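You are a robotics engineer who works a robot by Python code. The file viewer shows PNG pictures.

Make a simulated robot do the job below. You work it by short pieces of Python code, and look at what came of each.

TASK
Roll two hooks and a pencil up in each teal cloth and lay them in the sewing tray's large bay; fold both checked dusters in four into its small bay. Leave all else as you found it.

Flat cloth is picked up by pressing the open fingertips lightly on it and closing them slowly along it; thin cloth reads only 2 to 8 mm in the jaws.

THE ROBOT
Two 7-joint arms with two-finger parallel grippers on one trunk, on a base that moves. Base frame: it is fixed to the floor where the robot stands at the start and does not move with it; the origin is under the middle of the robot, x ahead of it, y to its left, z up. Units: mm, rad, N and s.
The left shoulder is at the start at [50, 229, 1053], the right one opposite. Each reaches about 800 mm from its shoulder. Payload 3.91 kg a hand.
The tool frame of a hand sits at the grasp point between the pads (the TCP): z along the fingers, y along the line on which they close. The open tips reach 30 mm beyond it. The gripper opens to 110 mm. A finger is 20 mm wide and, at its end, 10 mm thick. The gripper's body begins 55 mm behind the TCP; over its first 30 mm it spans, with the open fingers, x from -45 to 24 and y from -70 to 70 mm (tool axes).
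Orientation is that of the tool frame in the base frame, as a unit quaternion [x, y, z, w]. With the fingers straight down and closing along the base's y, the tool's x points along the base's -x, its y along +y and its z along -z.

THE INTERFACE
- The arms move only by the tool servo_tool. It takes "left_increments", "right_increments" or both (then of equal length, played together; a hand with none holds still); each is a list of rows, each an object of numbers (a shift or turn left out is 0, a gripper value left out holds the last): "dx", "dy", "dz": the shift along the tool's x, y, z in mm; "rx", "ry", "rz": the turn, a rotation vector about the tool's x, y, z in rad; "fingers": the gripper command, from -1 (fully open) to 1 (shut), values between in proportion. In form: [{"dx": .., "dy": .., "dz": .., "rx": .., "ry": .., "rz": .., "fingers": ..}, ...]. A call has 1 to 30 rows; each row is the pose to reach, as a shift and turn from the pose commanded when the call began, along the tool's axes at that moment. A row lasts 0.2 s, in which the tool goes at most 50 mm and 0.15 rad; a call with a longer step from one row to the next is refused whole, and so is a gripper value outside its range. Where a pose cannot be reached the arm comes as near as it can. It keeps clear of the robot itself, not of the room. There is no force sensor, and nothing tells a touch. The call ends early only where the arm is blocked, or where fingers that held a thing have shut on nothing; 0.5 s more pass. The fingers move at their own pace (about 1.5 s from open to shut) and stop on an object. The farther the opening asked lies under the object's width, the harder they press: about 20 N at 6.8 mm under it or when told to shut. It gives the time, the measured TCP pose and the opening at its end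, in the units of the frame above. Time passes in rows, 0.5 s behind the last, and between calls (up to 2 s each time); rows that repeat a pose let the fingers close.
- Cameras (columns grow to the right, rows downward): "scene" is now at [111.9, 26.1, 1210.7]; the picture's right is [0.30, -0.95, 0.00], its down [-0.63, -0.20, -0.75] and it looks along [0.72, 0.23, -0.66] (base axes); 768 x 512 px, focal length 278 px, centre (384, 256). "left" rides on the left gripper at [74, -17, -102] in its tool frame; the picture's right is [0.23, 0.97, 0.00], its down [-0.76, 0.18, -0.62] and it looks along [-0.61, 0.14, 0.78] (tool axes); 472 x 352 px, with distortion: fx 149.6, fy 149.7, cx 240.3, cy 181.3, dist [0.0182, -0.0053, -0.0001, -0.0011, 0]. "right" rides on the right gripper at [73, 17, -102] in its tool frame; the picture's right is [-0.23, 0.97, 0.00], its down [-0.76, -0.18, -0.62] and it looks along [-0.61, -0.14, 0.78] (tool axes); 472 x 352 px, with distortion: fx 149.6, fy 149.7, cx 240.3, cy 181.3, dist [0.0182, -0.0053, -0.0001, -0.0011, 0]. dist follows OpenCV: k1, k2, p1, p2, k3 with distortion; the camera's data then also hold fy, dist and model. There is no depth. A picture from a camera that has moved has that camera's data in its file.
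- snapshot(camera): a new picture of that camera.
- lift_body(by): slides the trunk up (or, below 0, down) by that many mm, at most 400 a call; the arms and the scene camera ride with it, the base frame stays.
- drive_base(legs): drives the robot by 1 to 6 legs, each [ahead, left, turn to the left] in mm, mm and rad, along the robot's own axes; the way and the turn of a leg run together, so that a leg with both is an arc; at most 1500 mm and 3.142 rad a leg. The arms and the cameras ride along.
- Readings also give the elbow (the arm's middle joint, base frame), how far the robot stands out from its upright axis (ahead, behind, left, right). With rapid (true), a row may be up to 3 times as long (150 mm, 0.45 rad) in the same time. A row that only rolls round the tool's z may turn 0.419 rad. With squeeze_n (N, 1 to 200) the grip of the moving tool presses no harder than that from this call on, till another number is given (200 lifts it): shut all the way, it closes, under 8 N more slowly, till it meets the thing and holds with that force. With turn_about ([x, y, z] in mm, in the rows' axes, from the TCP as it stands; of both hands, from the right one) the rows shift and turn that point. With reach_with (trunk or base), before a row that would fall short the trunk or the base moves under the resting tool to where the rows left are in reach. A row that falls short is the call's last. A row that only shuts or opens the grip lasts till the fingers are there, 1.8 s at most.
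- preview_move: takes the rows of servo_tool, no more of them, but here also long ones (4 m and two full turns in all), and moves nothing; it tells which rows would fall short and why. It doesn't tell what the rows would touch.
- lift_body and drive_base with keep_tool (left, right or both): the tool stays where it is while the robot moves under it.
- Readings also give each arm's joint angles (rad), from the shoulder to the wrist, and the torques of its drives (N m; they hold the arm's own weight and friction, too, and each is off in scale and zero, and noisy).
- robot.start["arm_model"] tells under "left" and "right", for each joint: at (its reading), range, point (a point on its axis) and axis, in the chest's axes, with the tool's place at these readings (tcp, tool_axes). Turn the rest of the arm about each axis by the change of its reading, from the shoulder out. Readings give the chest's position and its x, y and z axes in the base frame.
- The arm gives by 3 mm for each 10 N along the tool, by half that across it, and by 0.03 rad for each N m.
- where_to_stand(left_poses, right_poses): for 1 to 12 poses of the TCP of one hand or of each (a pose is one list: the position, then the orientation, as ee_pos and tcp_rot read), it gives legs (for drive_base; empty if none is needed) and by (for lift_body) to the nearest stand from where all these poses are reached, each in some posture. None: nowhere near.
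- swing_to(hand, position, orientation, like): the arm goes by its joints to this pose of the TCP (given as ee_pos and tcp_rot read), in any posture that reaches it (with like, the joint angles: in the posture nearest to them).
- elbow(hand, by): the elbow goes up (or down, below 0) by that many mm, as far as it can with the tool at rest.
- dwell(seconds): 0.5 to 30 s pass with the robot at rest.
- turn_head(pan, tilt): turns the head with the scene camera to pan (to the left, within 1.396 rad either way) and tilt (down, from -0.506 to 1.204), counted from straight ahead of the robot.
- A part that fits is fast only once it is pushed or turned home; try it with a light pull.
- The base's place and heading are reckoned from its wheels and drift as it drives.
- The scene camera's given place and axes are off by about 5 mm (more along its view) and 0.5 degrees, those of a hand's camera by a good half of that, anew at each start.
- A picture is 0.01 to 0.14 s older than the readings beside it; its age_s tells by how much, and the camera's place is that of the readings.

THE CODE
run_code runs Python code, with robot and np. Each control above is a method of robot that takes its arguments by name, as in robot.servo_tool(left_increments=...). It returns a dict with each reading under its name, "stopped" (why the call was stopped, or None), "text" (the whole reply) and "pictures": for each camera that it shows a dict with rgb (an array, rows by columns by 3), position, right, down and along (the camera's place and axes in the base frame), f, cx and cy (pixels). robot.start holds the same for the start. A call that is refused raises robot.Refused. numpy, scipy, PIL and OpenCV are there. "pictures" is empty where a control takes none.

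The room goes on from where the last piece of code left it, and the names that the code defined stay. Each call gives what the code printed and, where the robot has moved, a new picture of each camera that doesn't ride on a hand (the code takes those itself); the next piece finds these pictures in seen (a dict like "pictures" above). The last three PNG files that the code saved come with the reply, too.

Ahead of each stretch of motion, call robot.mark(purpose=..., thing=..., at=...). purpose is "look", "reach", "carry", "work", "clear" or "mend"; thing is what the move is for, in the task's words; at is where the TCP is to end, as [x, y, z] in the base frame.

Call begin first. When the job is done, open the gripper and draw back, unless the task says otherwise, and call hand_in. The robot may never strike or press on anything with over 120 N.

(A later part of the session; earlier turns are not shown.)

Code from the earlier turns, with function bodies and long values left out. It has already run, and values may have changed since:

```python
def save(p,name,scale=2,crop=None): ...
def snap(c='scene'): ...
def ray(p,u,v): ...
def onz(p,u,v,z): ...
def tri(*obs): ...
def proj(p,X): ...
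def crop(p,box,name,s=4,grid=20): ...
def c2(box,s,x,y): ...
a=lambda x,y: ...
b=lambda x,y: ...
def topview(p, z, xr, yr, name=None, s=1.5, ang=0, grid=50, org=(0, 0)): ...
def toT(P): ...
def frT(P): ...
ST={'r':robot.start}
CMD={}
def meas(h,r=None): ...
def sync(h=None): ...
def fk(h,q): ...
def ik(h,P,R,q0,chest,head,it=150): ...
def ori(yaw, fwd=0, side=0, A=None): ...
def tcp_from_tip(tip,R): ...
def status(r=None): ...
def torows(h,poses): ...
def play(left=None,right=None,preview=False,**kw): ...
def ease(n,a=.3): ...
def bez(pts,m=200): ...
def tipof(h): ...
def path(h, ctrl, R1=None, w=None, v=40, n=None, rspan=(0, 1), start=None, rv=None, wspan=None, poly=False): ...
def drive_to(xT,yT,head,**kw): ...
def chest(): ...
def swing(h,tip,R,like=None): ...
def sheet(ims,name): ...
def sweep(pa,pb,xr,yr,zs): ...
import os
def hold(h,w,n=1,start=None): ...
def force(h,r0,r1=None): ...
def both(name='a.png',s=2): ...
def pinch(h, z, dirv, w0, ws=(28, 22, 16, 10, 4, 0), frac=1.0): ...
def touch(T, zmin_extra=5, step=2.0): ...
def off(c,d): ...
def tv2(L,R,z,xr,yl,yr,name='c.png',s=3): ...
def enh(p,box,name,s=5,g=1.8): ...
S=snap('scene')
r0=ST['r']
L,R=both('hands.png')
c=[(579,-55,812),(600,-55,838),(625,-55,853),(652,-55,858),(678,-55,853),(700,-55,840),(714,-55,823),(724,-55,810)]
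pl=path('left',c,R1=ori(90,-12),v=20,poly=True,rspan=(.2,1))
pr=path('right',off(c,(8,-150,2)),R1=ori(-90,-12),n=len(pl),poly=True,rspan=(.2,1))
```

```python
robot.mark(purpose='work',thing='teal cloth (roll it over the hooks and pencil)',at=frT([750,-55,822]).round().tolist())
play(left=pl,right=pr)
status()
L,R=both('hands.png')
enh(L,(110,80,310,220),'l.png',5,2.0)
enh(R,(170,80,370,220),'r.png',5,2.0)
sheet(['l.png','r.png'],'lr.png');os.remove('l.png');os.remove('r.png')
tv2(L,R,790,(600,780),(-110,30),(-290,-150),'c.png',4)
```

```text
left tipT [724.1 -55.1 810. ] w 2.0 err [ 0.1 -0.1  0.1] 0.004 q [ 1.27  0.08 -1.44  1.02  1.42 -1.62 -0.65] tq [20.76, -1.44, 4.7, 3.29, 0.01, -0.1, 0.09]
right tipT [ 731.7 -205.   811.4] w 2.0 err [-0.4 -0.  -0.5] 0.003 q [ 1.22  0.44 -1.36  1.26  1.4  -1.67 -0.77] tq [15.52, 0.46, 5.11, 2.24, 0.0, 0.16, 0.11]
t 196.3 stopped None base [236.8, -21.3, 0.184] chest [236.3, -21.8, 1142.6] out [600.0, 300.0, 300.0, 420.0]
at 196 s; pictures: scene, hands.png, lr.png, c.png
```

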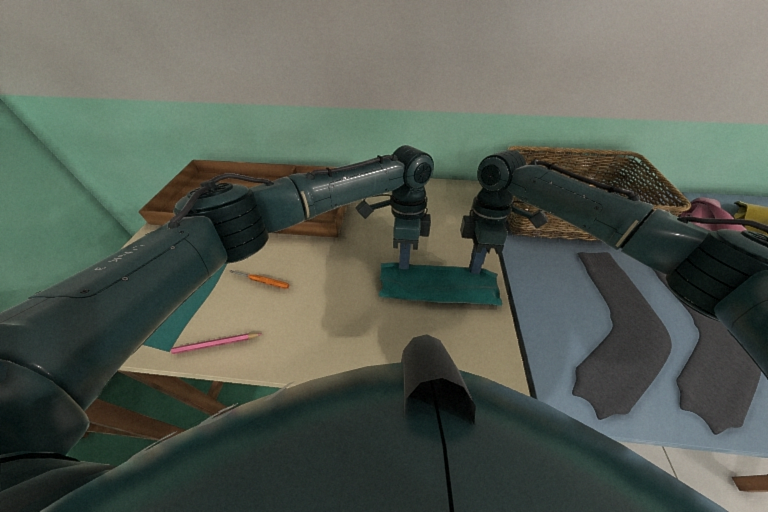

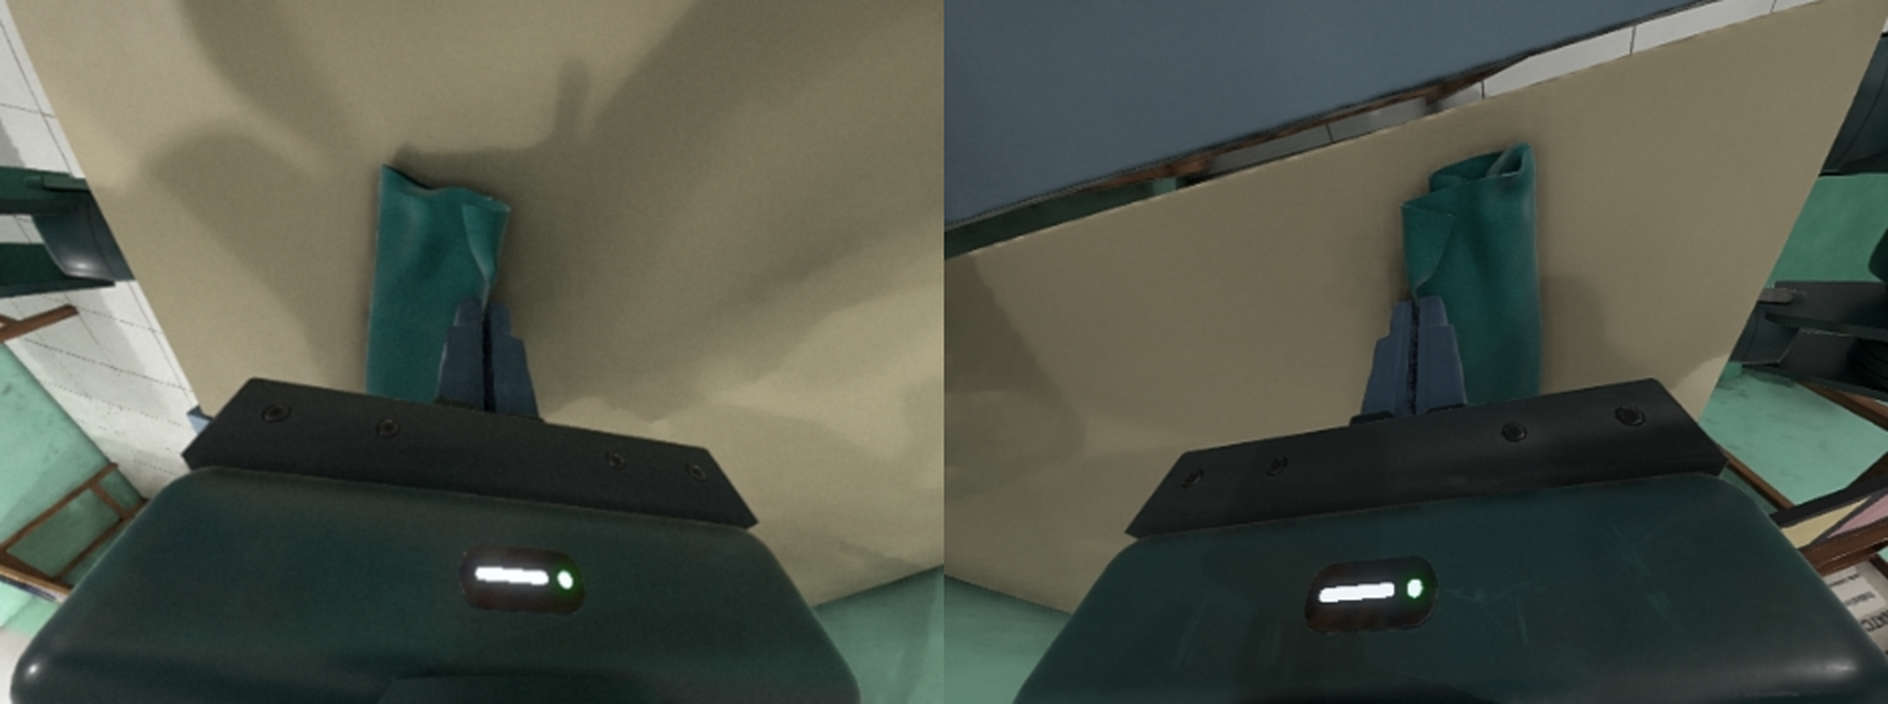

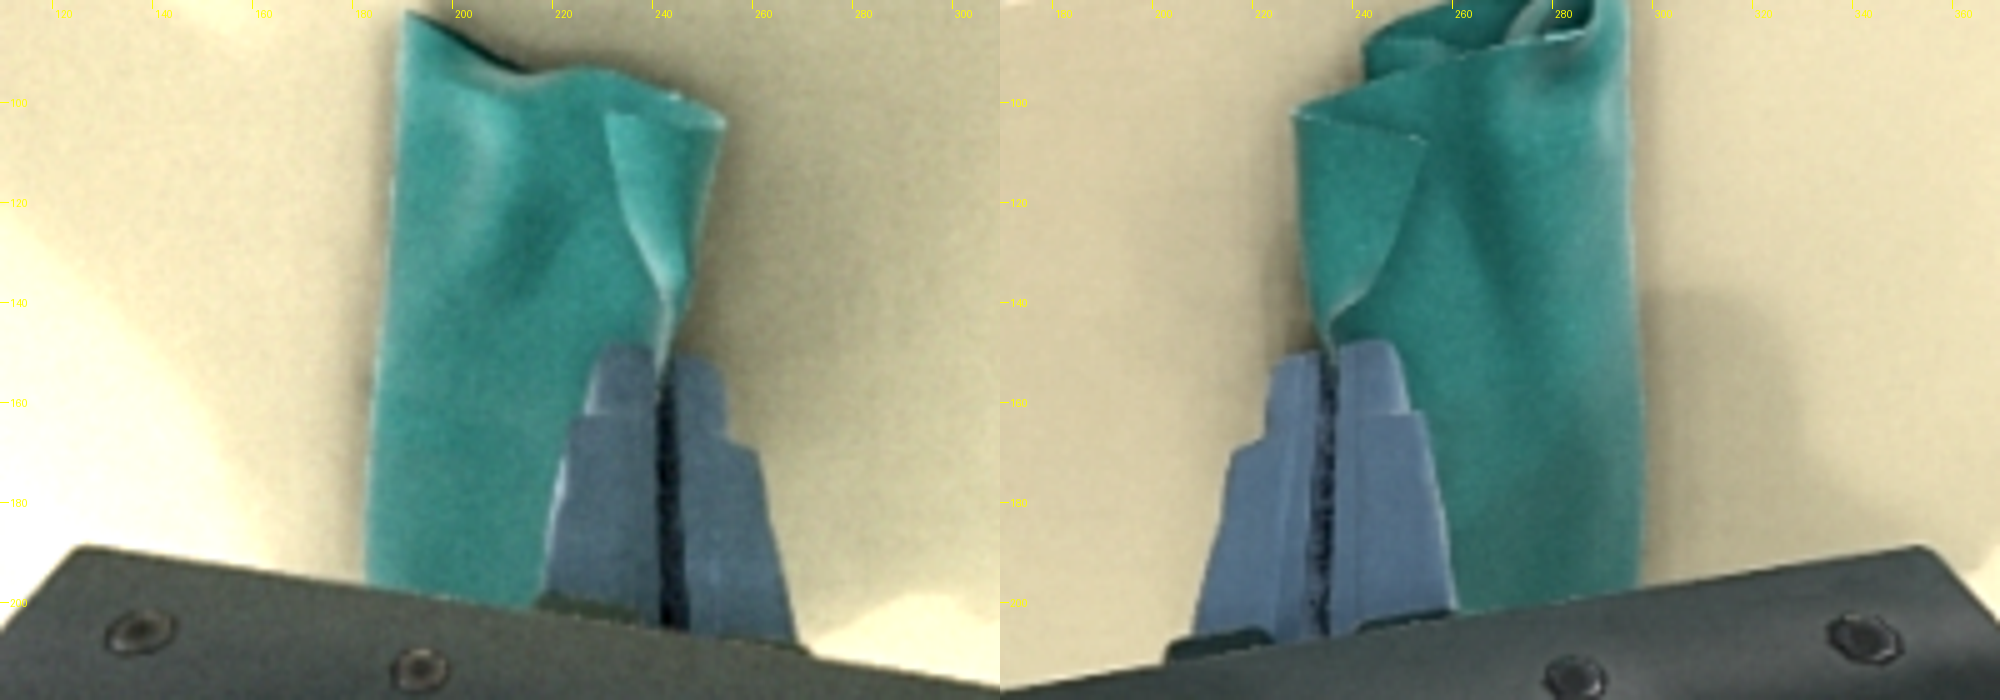

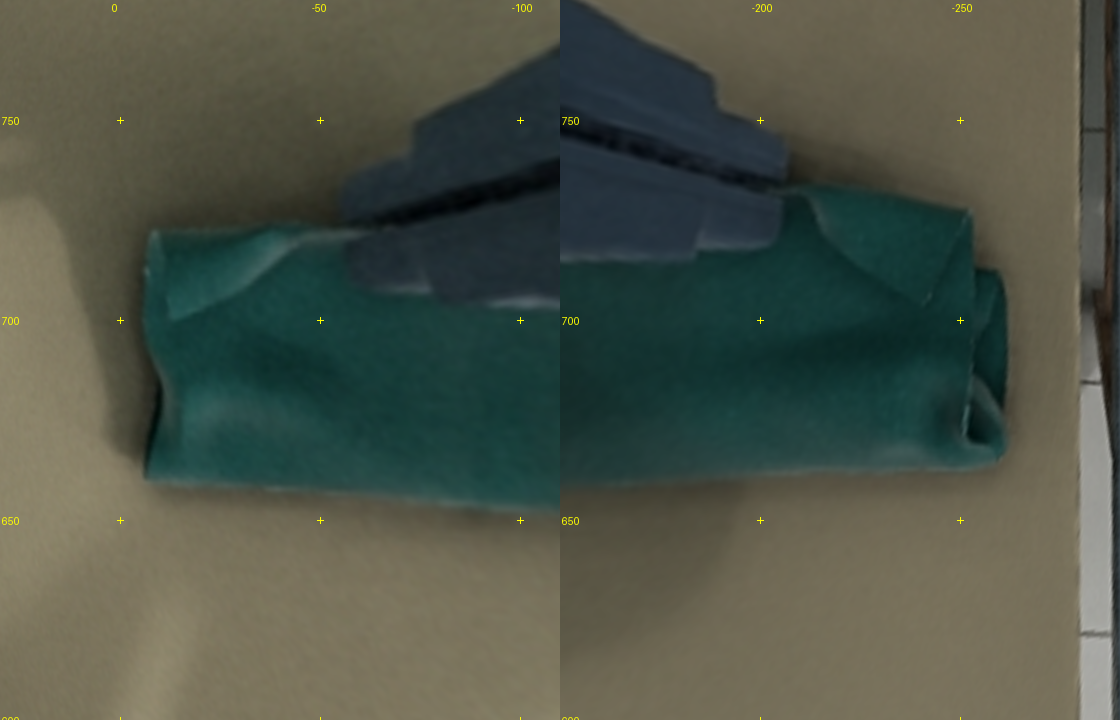

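```python
for f in (-28,-22,-18):
    pl=path('left',[(745,-55,806),(760,-55,796)],R1=ori(90,f),n=6)
    pr=path('right',[(753,-205,808),(768,-205,798)],R1=ori(-90,f),n=6)
    r=play(left=pl,right=pr,preview=True)
    if 'every row' in r['text']: break
print(f)
if 'every row' in r['text']:
    play(left=pl,right=pr)
status()
L,R=both('hands.png')
enh(L,(110,60,310,220),'l.png',5,2.0)
enh(R,(170,60,370,220),'r.png',5,2.0)
sheet(['l.png','r.png'],'lr.png');os.remove('l.png');os.remove('r.png')
tv2(L,R,790,(620,800),(-110,30),(-290,-150),'c.png',4)
```

```text
left hand would fall short: row 4, 5, 6 (row 4: the arm is stretched; short by 5.0 mm and 0.035 rad; no clear posture reaches the last pose from here; it does with the base 100.0 mm ahead and 0.0 to the left; it does with the tool turned by [0.087, -0.524, 0.0] rad about the base axes; with reach_with the robot looks for a place from which the rows are in reach)
left hand would fall short: row 5, 6 (row 5: the arm is stretched; short by 4.0 mm and 0.017 rad; the last pose is in reach with the trunk moved by -100.0 mm; with reach_with the robot looks for a place from which the rows are in reach)
every row is in reach
-18
left tipT [760.3 -56.  796.6] w 2.0 err [ 0.3 -1.1  0.7] 0.004 q [ 1.31 -0.24 -1.42  0.28  1.45 -1.65 -1.05] tq [21.49, -1.33, 1.7, 2.04, -0.07, -0.59, 0.07]
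right tipT [ 767.5 -206.1  798.3] w 2.0 err [-0.6 -1.2  0.4] 0.006 q [ 1.25  0.25 -1.37  0.8   1.43 -1.71 -1.02] tq [16.53, -0.91, 3.97, 1.05, -0.03, 0.07, -0.05]
t 198.2 stopped None base [236.8, -21.3, 0.184] chest [236.1, -22.3, 1142.6] out [660.0, 300.0, 300.0, 360.0]
at 198 s; pictures: scene, hands.png, lr.png, c.png
```

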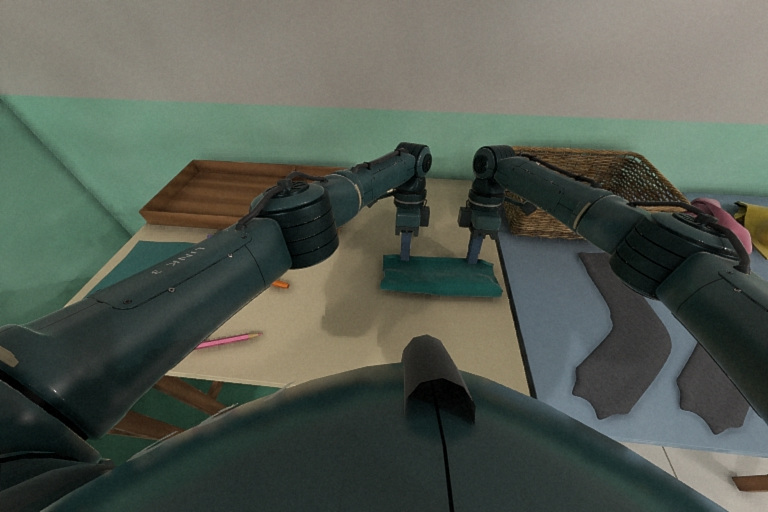

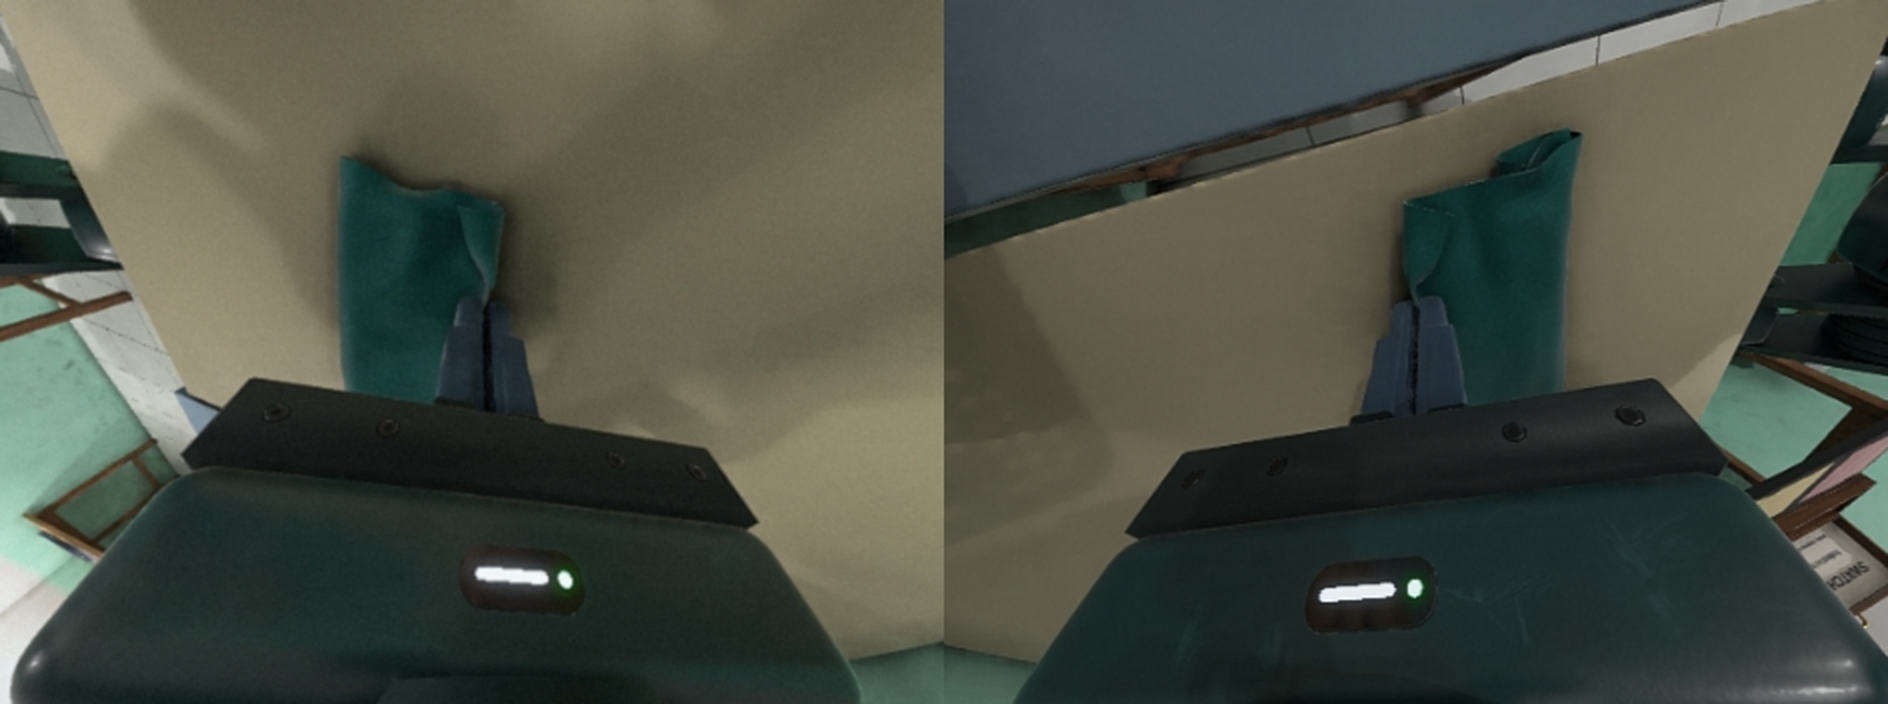

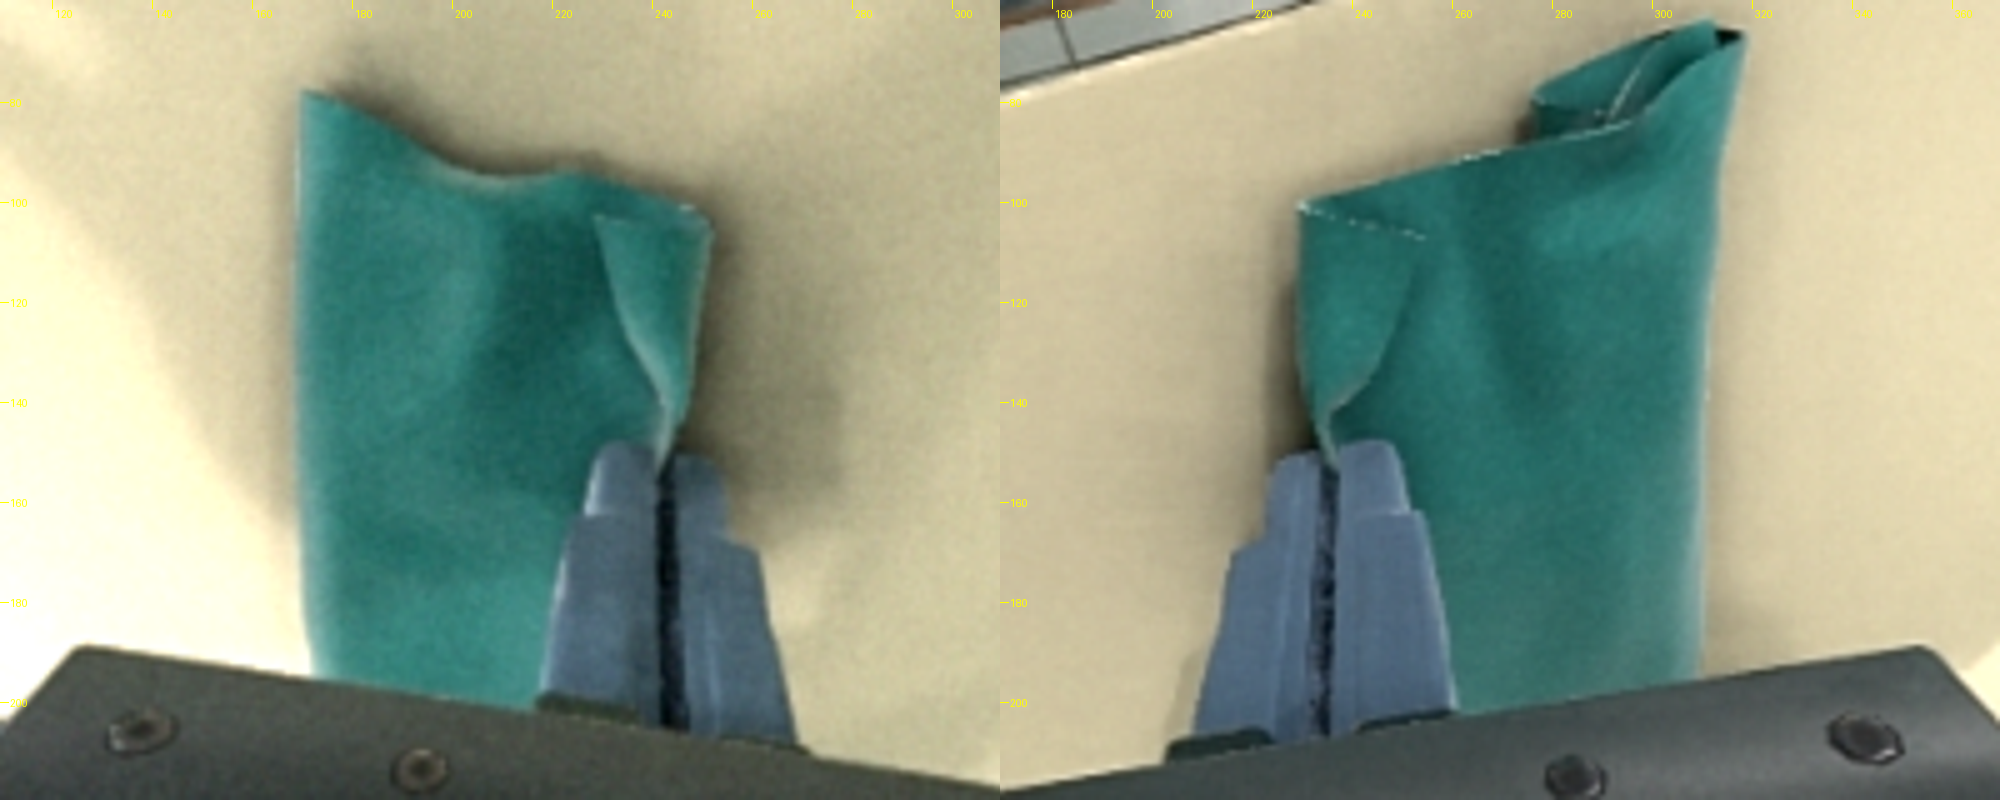

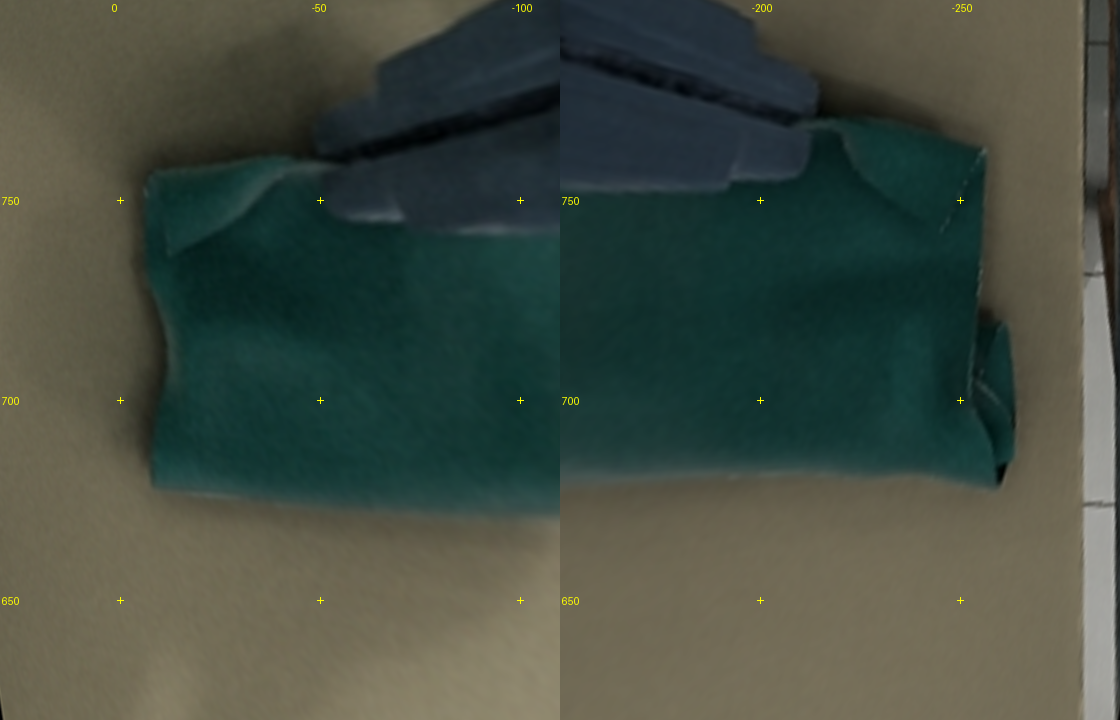

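```python
robot.mark(purpose='clear',thing='teal cloth (edge)',at=frT([785,-55,830]).round().tolist())
def rel(h,y,dx,dz,yaw,yend):
    a=path(h,[(761+dx,y,787+dz)],R1=ori(yaw,-10),n=2)
    b=path(h,[(771+dx,y,786.5+dz)],R1=ori(yaw,-4),w=22,wspan=(0,1),n=3,start=a[-1])
    c=path(h,[(793+dx,y,785.5+dz),(800+dx,y,790+dz)],R1=ori(yaw,0),n=4,start=b[-1],poly=True)
    d=path(h,[(803+dx,y,835+dz),(760+dx,(y+yend)/2,845+dz),(709+dx,yend,835+dz)],w=40,wspan=(.2,.9),n=7,start=c[-1])
    return a+b+c+d
pl=rel('left',-55,0,0,90,-30);pr=rel('right',-205,7,2,-90,-241)
r=play(left=pl,right=pr,preview=True)
if 'every row' in r['text']:
    play(left=pl,right=pr)
status()
L,R=both('hands.png')
enh(L,(160,60,360,220),'l.png',5,2.0)
enh(R,(120,60,320,220),'r.png',5,2.0)
sheet(['l.png','r.png'],'lr.png');os.remove('l.png');os.remove('r.png')
tv2(L,R,790,(640,820),(-110,30),(-290,-150),'c.png',4)
```

```text
every row is in reach
left tipT [708.8 -29.7 834.4] w 40.0 err [-0.2  0.4 -0.6] 0.002 q [ 1.31  0.29 -1.49  1.46  1.32 -1.54 -0.41] tq [19.85, -1.65, 5.69, 1.81, -0.02, 0.11, 0.08]
right tipT [ 715.7 -241.1  836.7] w 40.0 err [-0.3  0.1 -0.3] 0.005 q [ 1.24  0.68 -1.38  1.63  1.32 -1.57 -0.64] tq [13.97, 0.25, 6.51, 0.97, 0.03, 0.2, -0.03]
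t 201.9 stopped None base [236.8, -21.3, 0.184] chest [236.1, -21.8, 1142.2] out [540.0, 300.0, 360.0, 480.0]
at 202 s; pictures: scene, hands.png, lr.png, c.png
```

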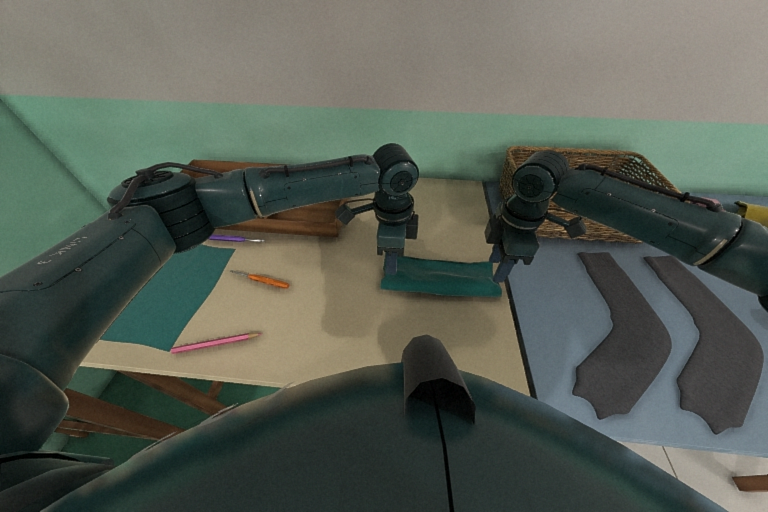

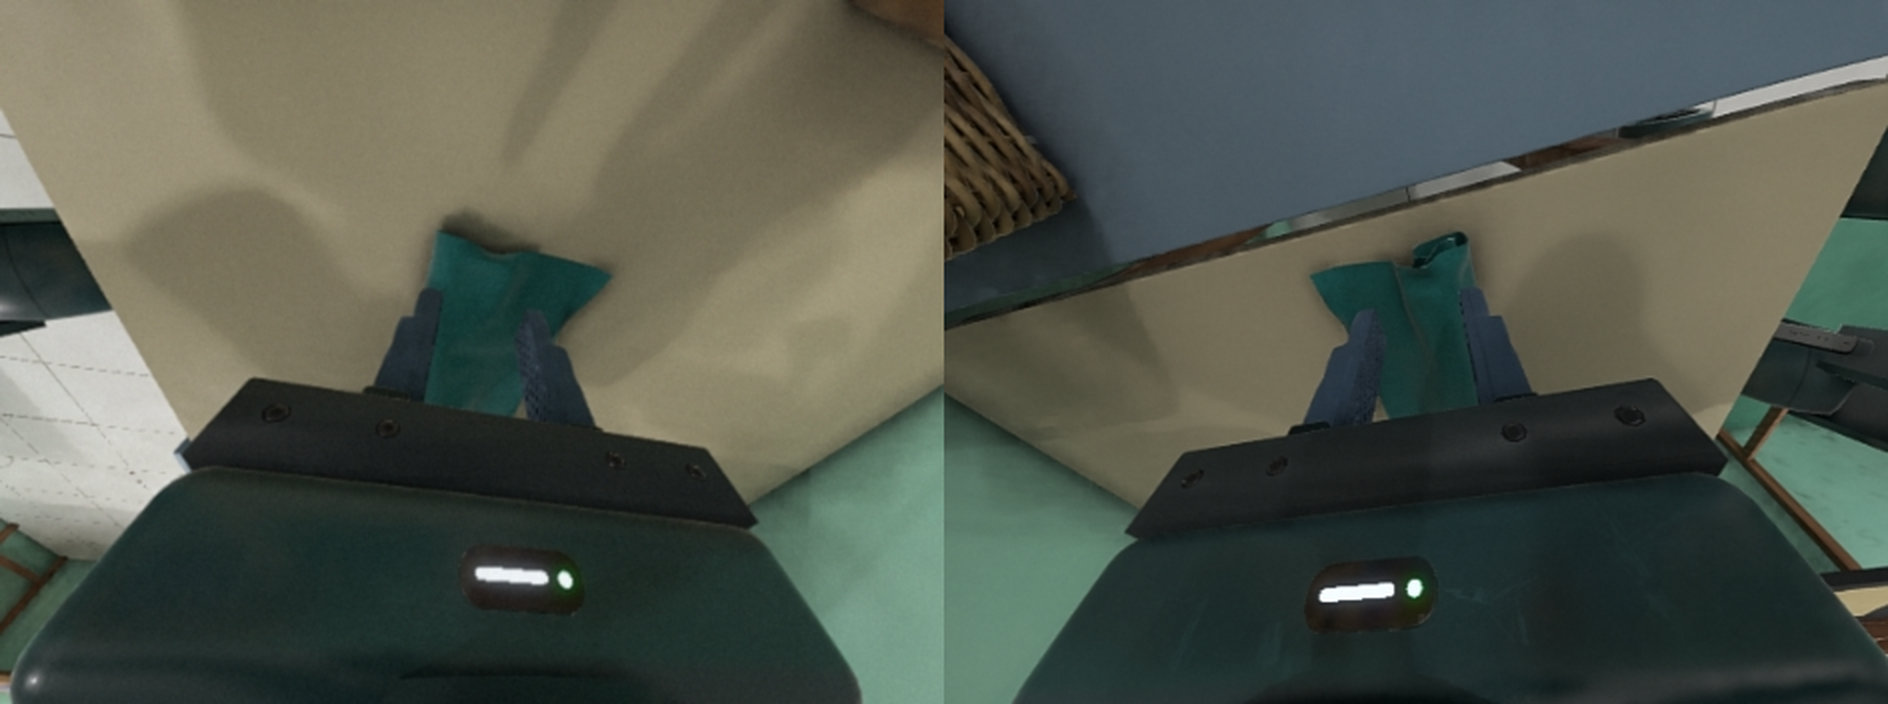

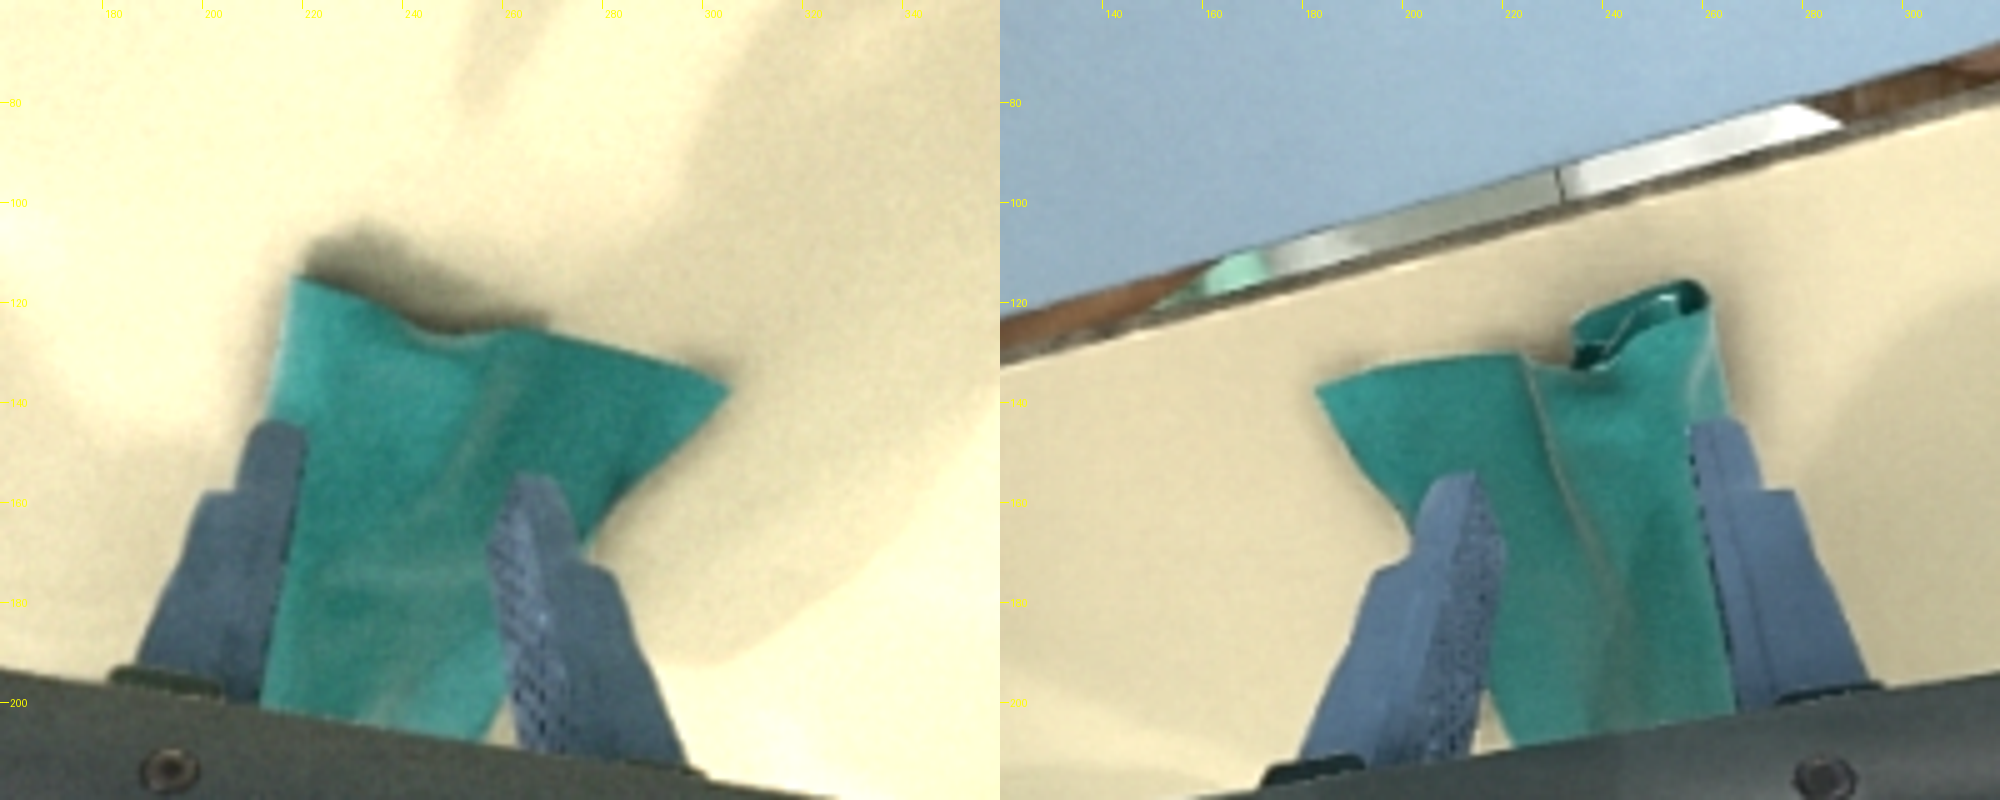

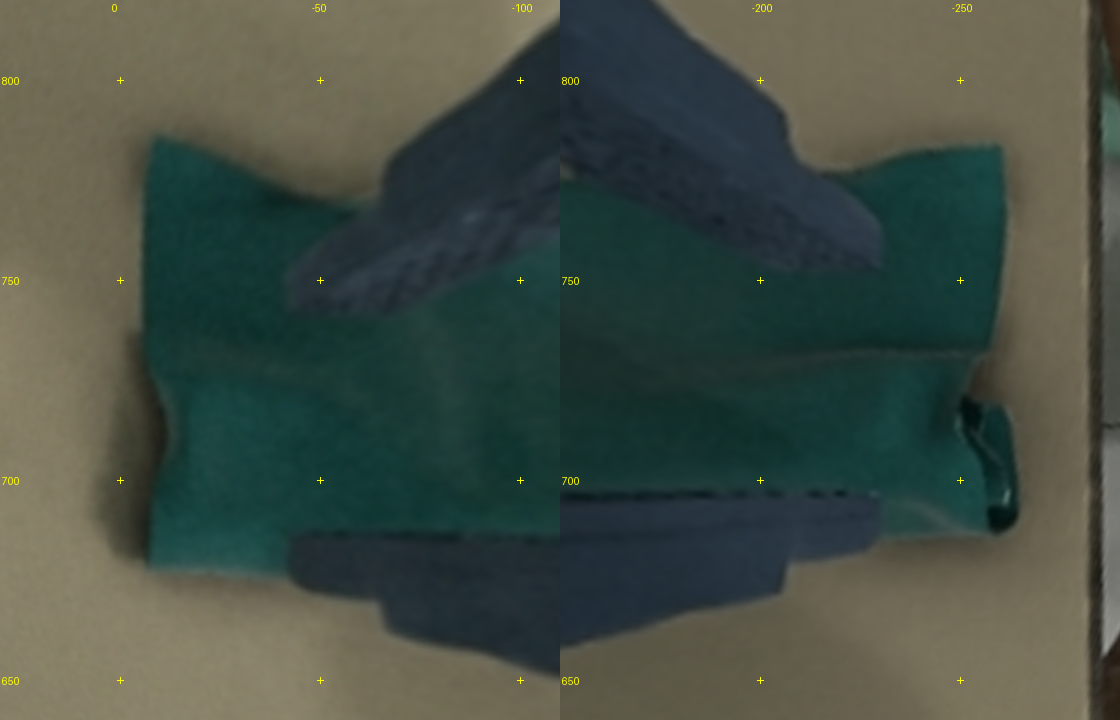

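```python
robot.mark(purpose='reach',thing='rolled teal cloth (both ends)',at=frT([700,-31,812]).round().tolist())
r0=ST['r']
pl=path('left',[(699,-31,825),(699,-31,800),(699,-31,782)],w=60,wspan=(0,.3),n=6)
pr=path('right',[(708,-242,827),(708,-242,802),(708,-242,784)],w=58,wspan=(0,.3),n=6)
play(left=pl,right=pr)
print(force('left',r0),force('right',r0))
L0,R0=snap('left'),snap('right')
def closeat(h,x,ws):
    t=tipof(h);R=CMD[h][1];out=[]
    for i,w in enumerate(ws):
        u=min(1,(i+1)/max(1,len(ws)-3));tt=t.copy();tt[0]=t[0]+(x-t[0])*u;out.append((tcp_from_tip(frT(tt),R),R,w))
    return out
play(left=closeat('left',698,(50,41,32,24,17,10,0,0)),right=closeat('right',705,(49,40,31,23,16,10,0,0)),squeeze_n=8)
status()
L,R=both('hands.png')
enh(L,(160,70,360,220),'l.png',5,2.0)
enh(R,(120,70,320,220),'r.png',5,2.0)
enh(L0,(160,70,360,220),'l0.png',5,2.0)
enh(R0,(120,70,320,220),'r0.png',5,2.0)
sheet(['l0.png','r0.png'],'lr0.png');sheet(['l.png','r.png'],'lr.png')
for f in ['l.png','r.png','l0.png','r0.png']: os.remove(f)
S=snap('scene');enh(S,(360,220,530,320),'s.png',7,1.8)
```

```text
[-0.5  0.3 -0.6] [ 0.9  0.4 -1.9]
left tipT [698.  -31.4 782.8] w 8.0 err [-0.1 -0.4  0.8] 0.003 q [ 1.23  0.28 -1.54  1.44  1.25 -1.46 -0.4 ] tq [18.19, -0.5, 5.19, 1.82, -0.12, -0.52, 0.04]
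right tipT [ 705.  -241.9  783.7] w 6.2 err [ 0.   0.1 -0.3] 0.002 q [ 1.14  0.68 -1.41  1.62  1.24 -1.47 -0.64] tq [12.89, 2.07, 5.37, 1.37, -0.3, -0.03, 0.04]
t 208.6 stopped None base [236.8, -21.3, 0.184] chest [235.9, -21.8, 1142.2] out [530.0, 300.0, 360.0, 480.0]
at 209 s; pictures: scene, lr0.png, lr.png, s.png
```

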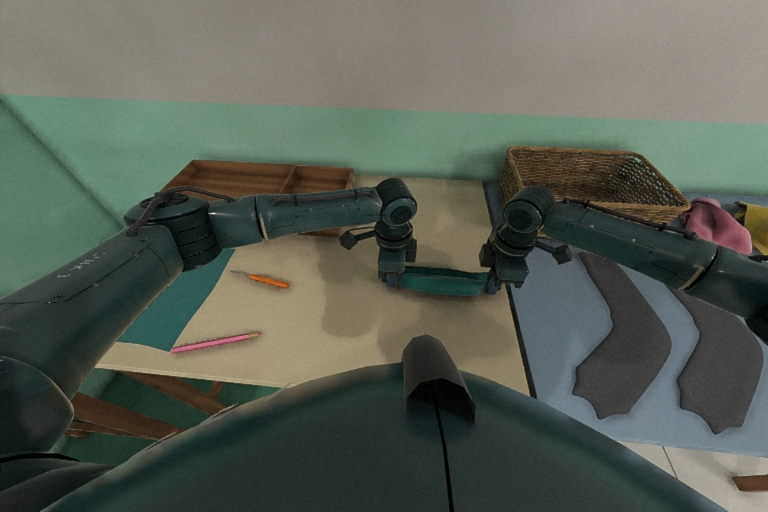

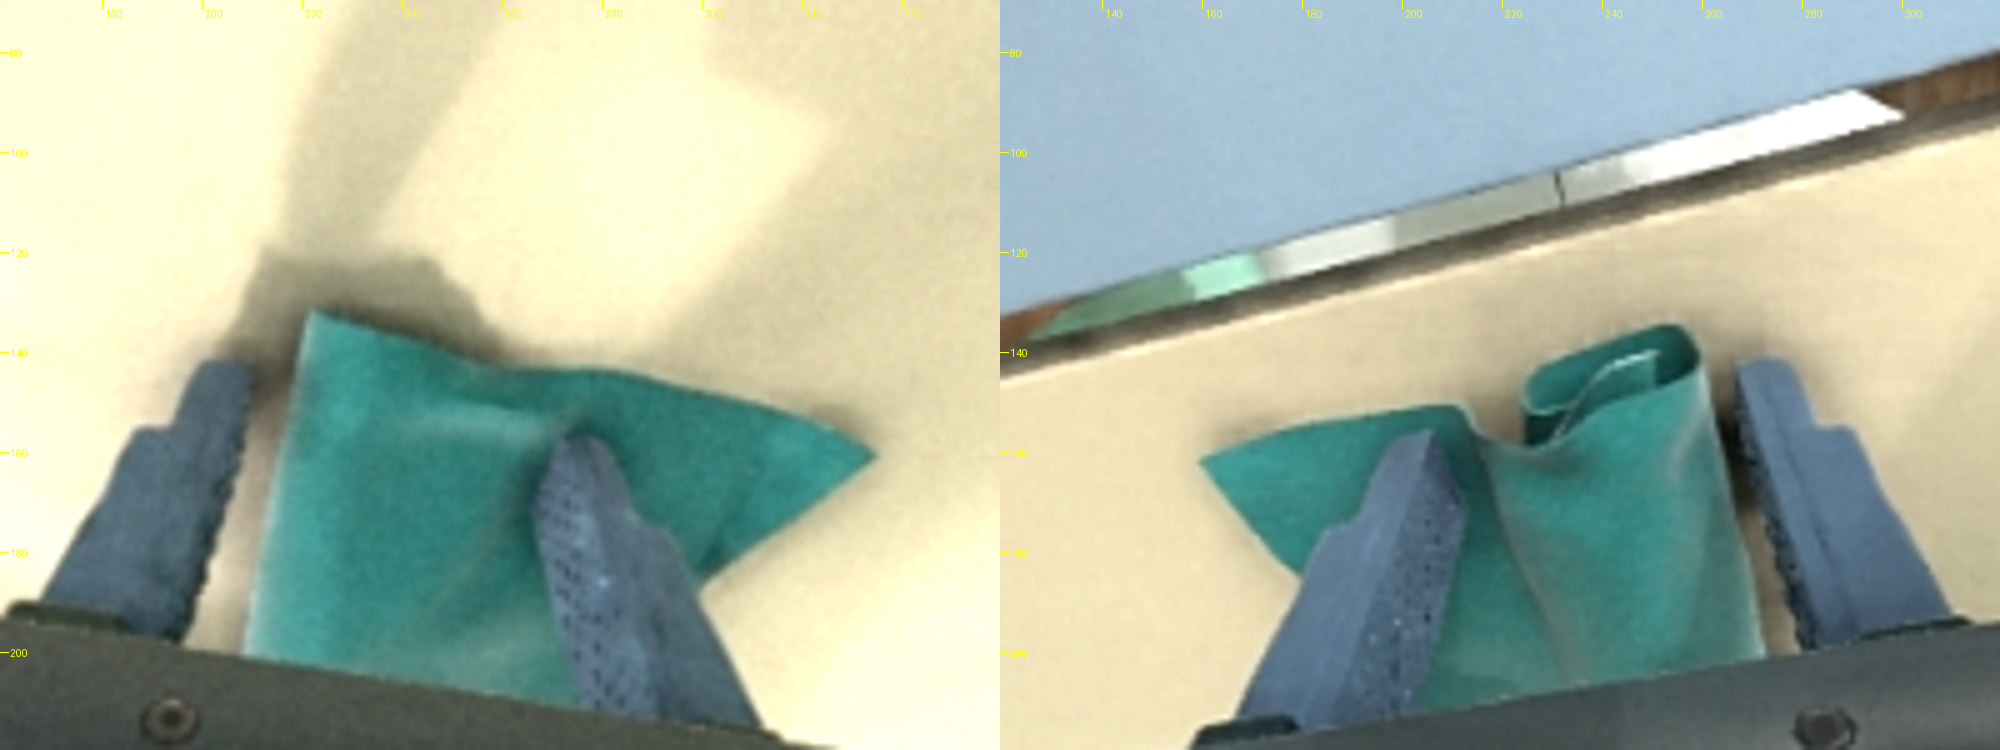

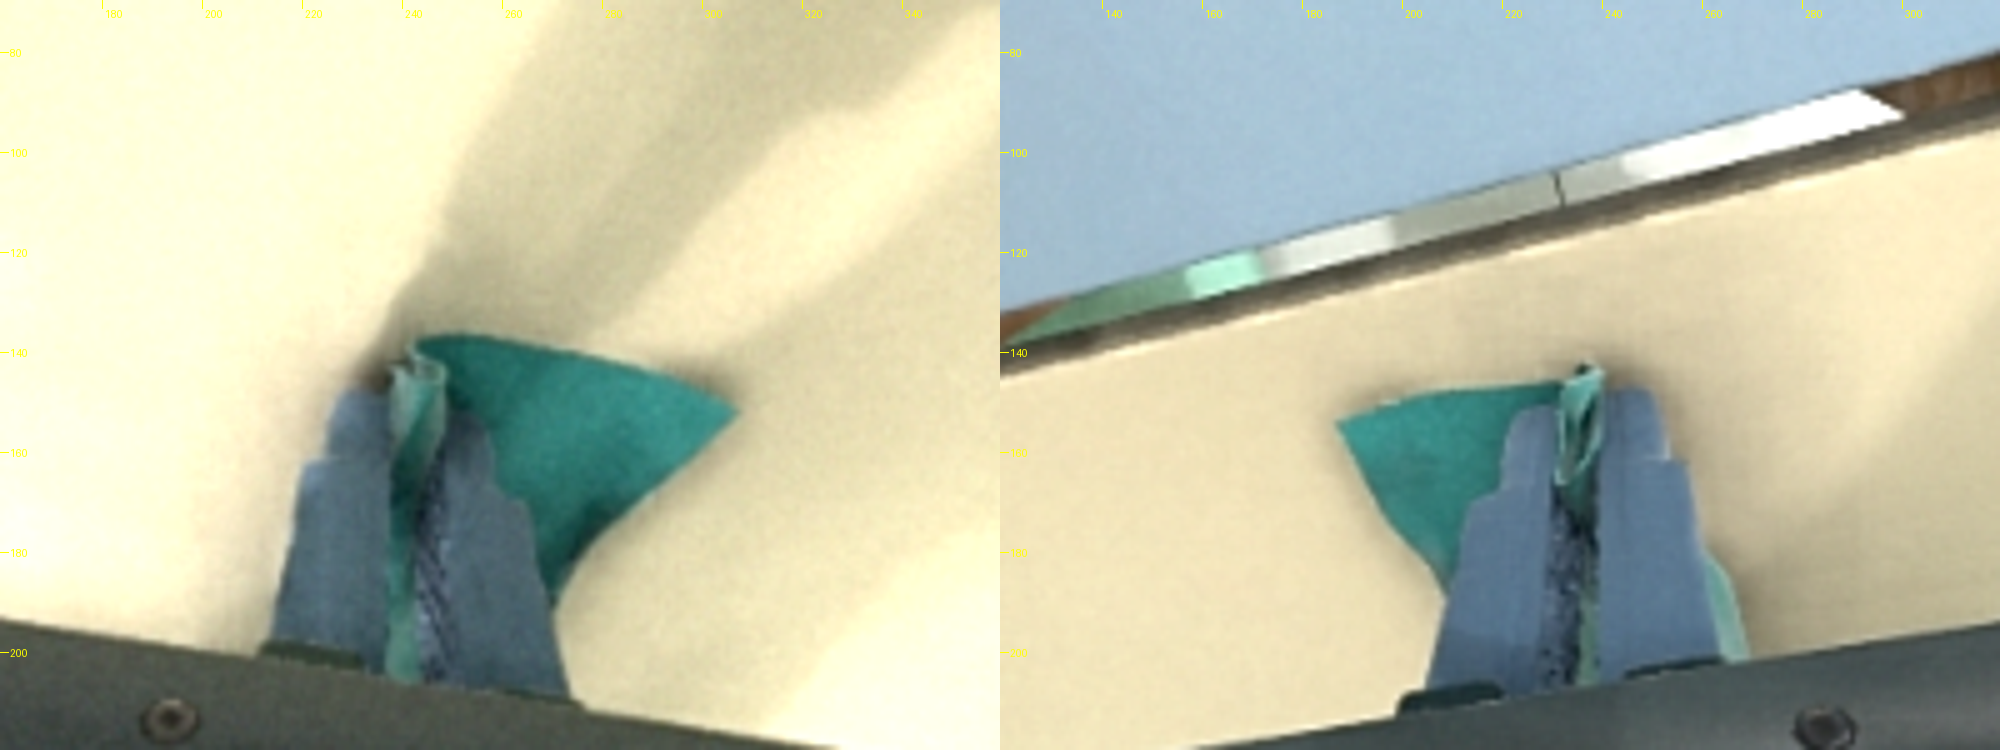

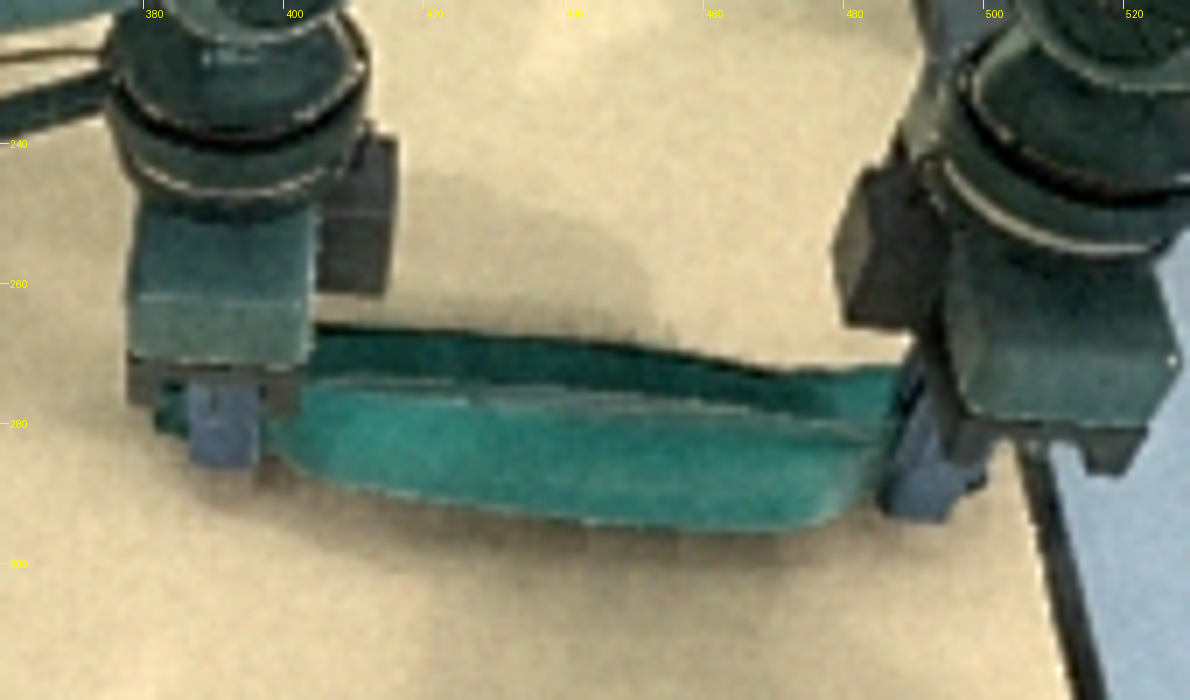

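```python
robot.mark(purpose='carry',thing='rolled teal cloth',at=frT([690,-28,910]).round().tolist())
pl=path('left',[(698,-28,810),(698,-27,840),(690,-27,880)],v=14)
pr=path('right',[(705,-245,812),(705,-246,842),(697,-246,882)],n=len(pl))
play(left=pl,right=pr)
status()
L,R=both('hands.png')
enh(L,(160,70,360,220),'l.png',5,2.0)
enh(R,(120,70,320,220),'r.png',5,2.0)
sheet(['l.png','r.png'],'lr.png')
for f in ['l.png','r.png']: os.remove(f)
S=snap('scene');enh(S,(360,200,540,310),'s.png',7,1.8)
```

```text
left tipT [690.4 -27.8 880.3] w 7.5 err [ 0.2 -0.8  0.3] 0.004 q [ 1.38  0.32 -1.45  1.58  1.38 -1.63 -0.34] tq [19.91, 0.47, 5.72, 0.48, -0.13, -0.78, 0.16]
right tipT [ 696.7 -245.8  881.9] w 6.0 err [-0.2  0.2 -0.1] 0.003 q [ 1.28  0.74 -1.31  1.75  1.37 -1.67 -0.59] tq [13.48, 2.02, 6.22, 0.12, -0.38, -0.19, 0.04]
t 210.9 stopped None base [236.8, -21.3, 0.184] chest [236.3, -21.6, 1141.8] out [520.0, 300.0, 370.0, 490.0]
at 212 s; pictures: scene, hands.png, lr.png, s.png
```

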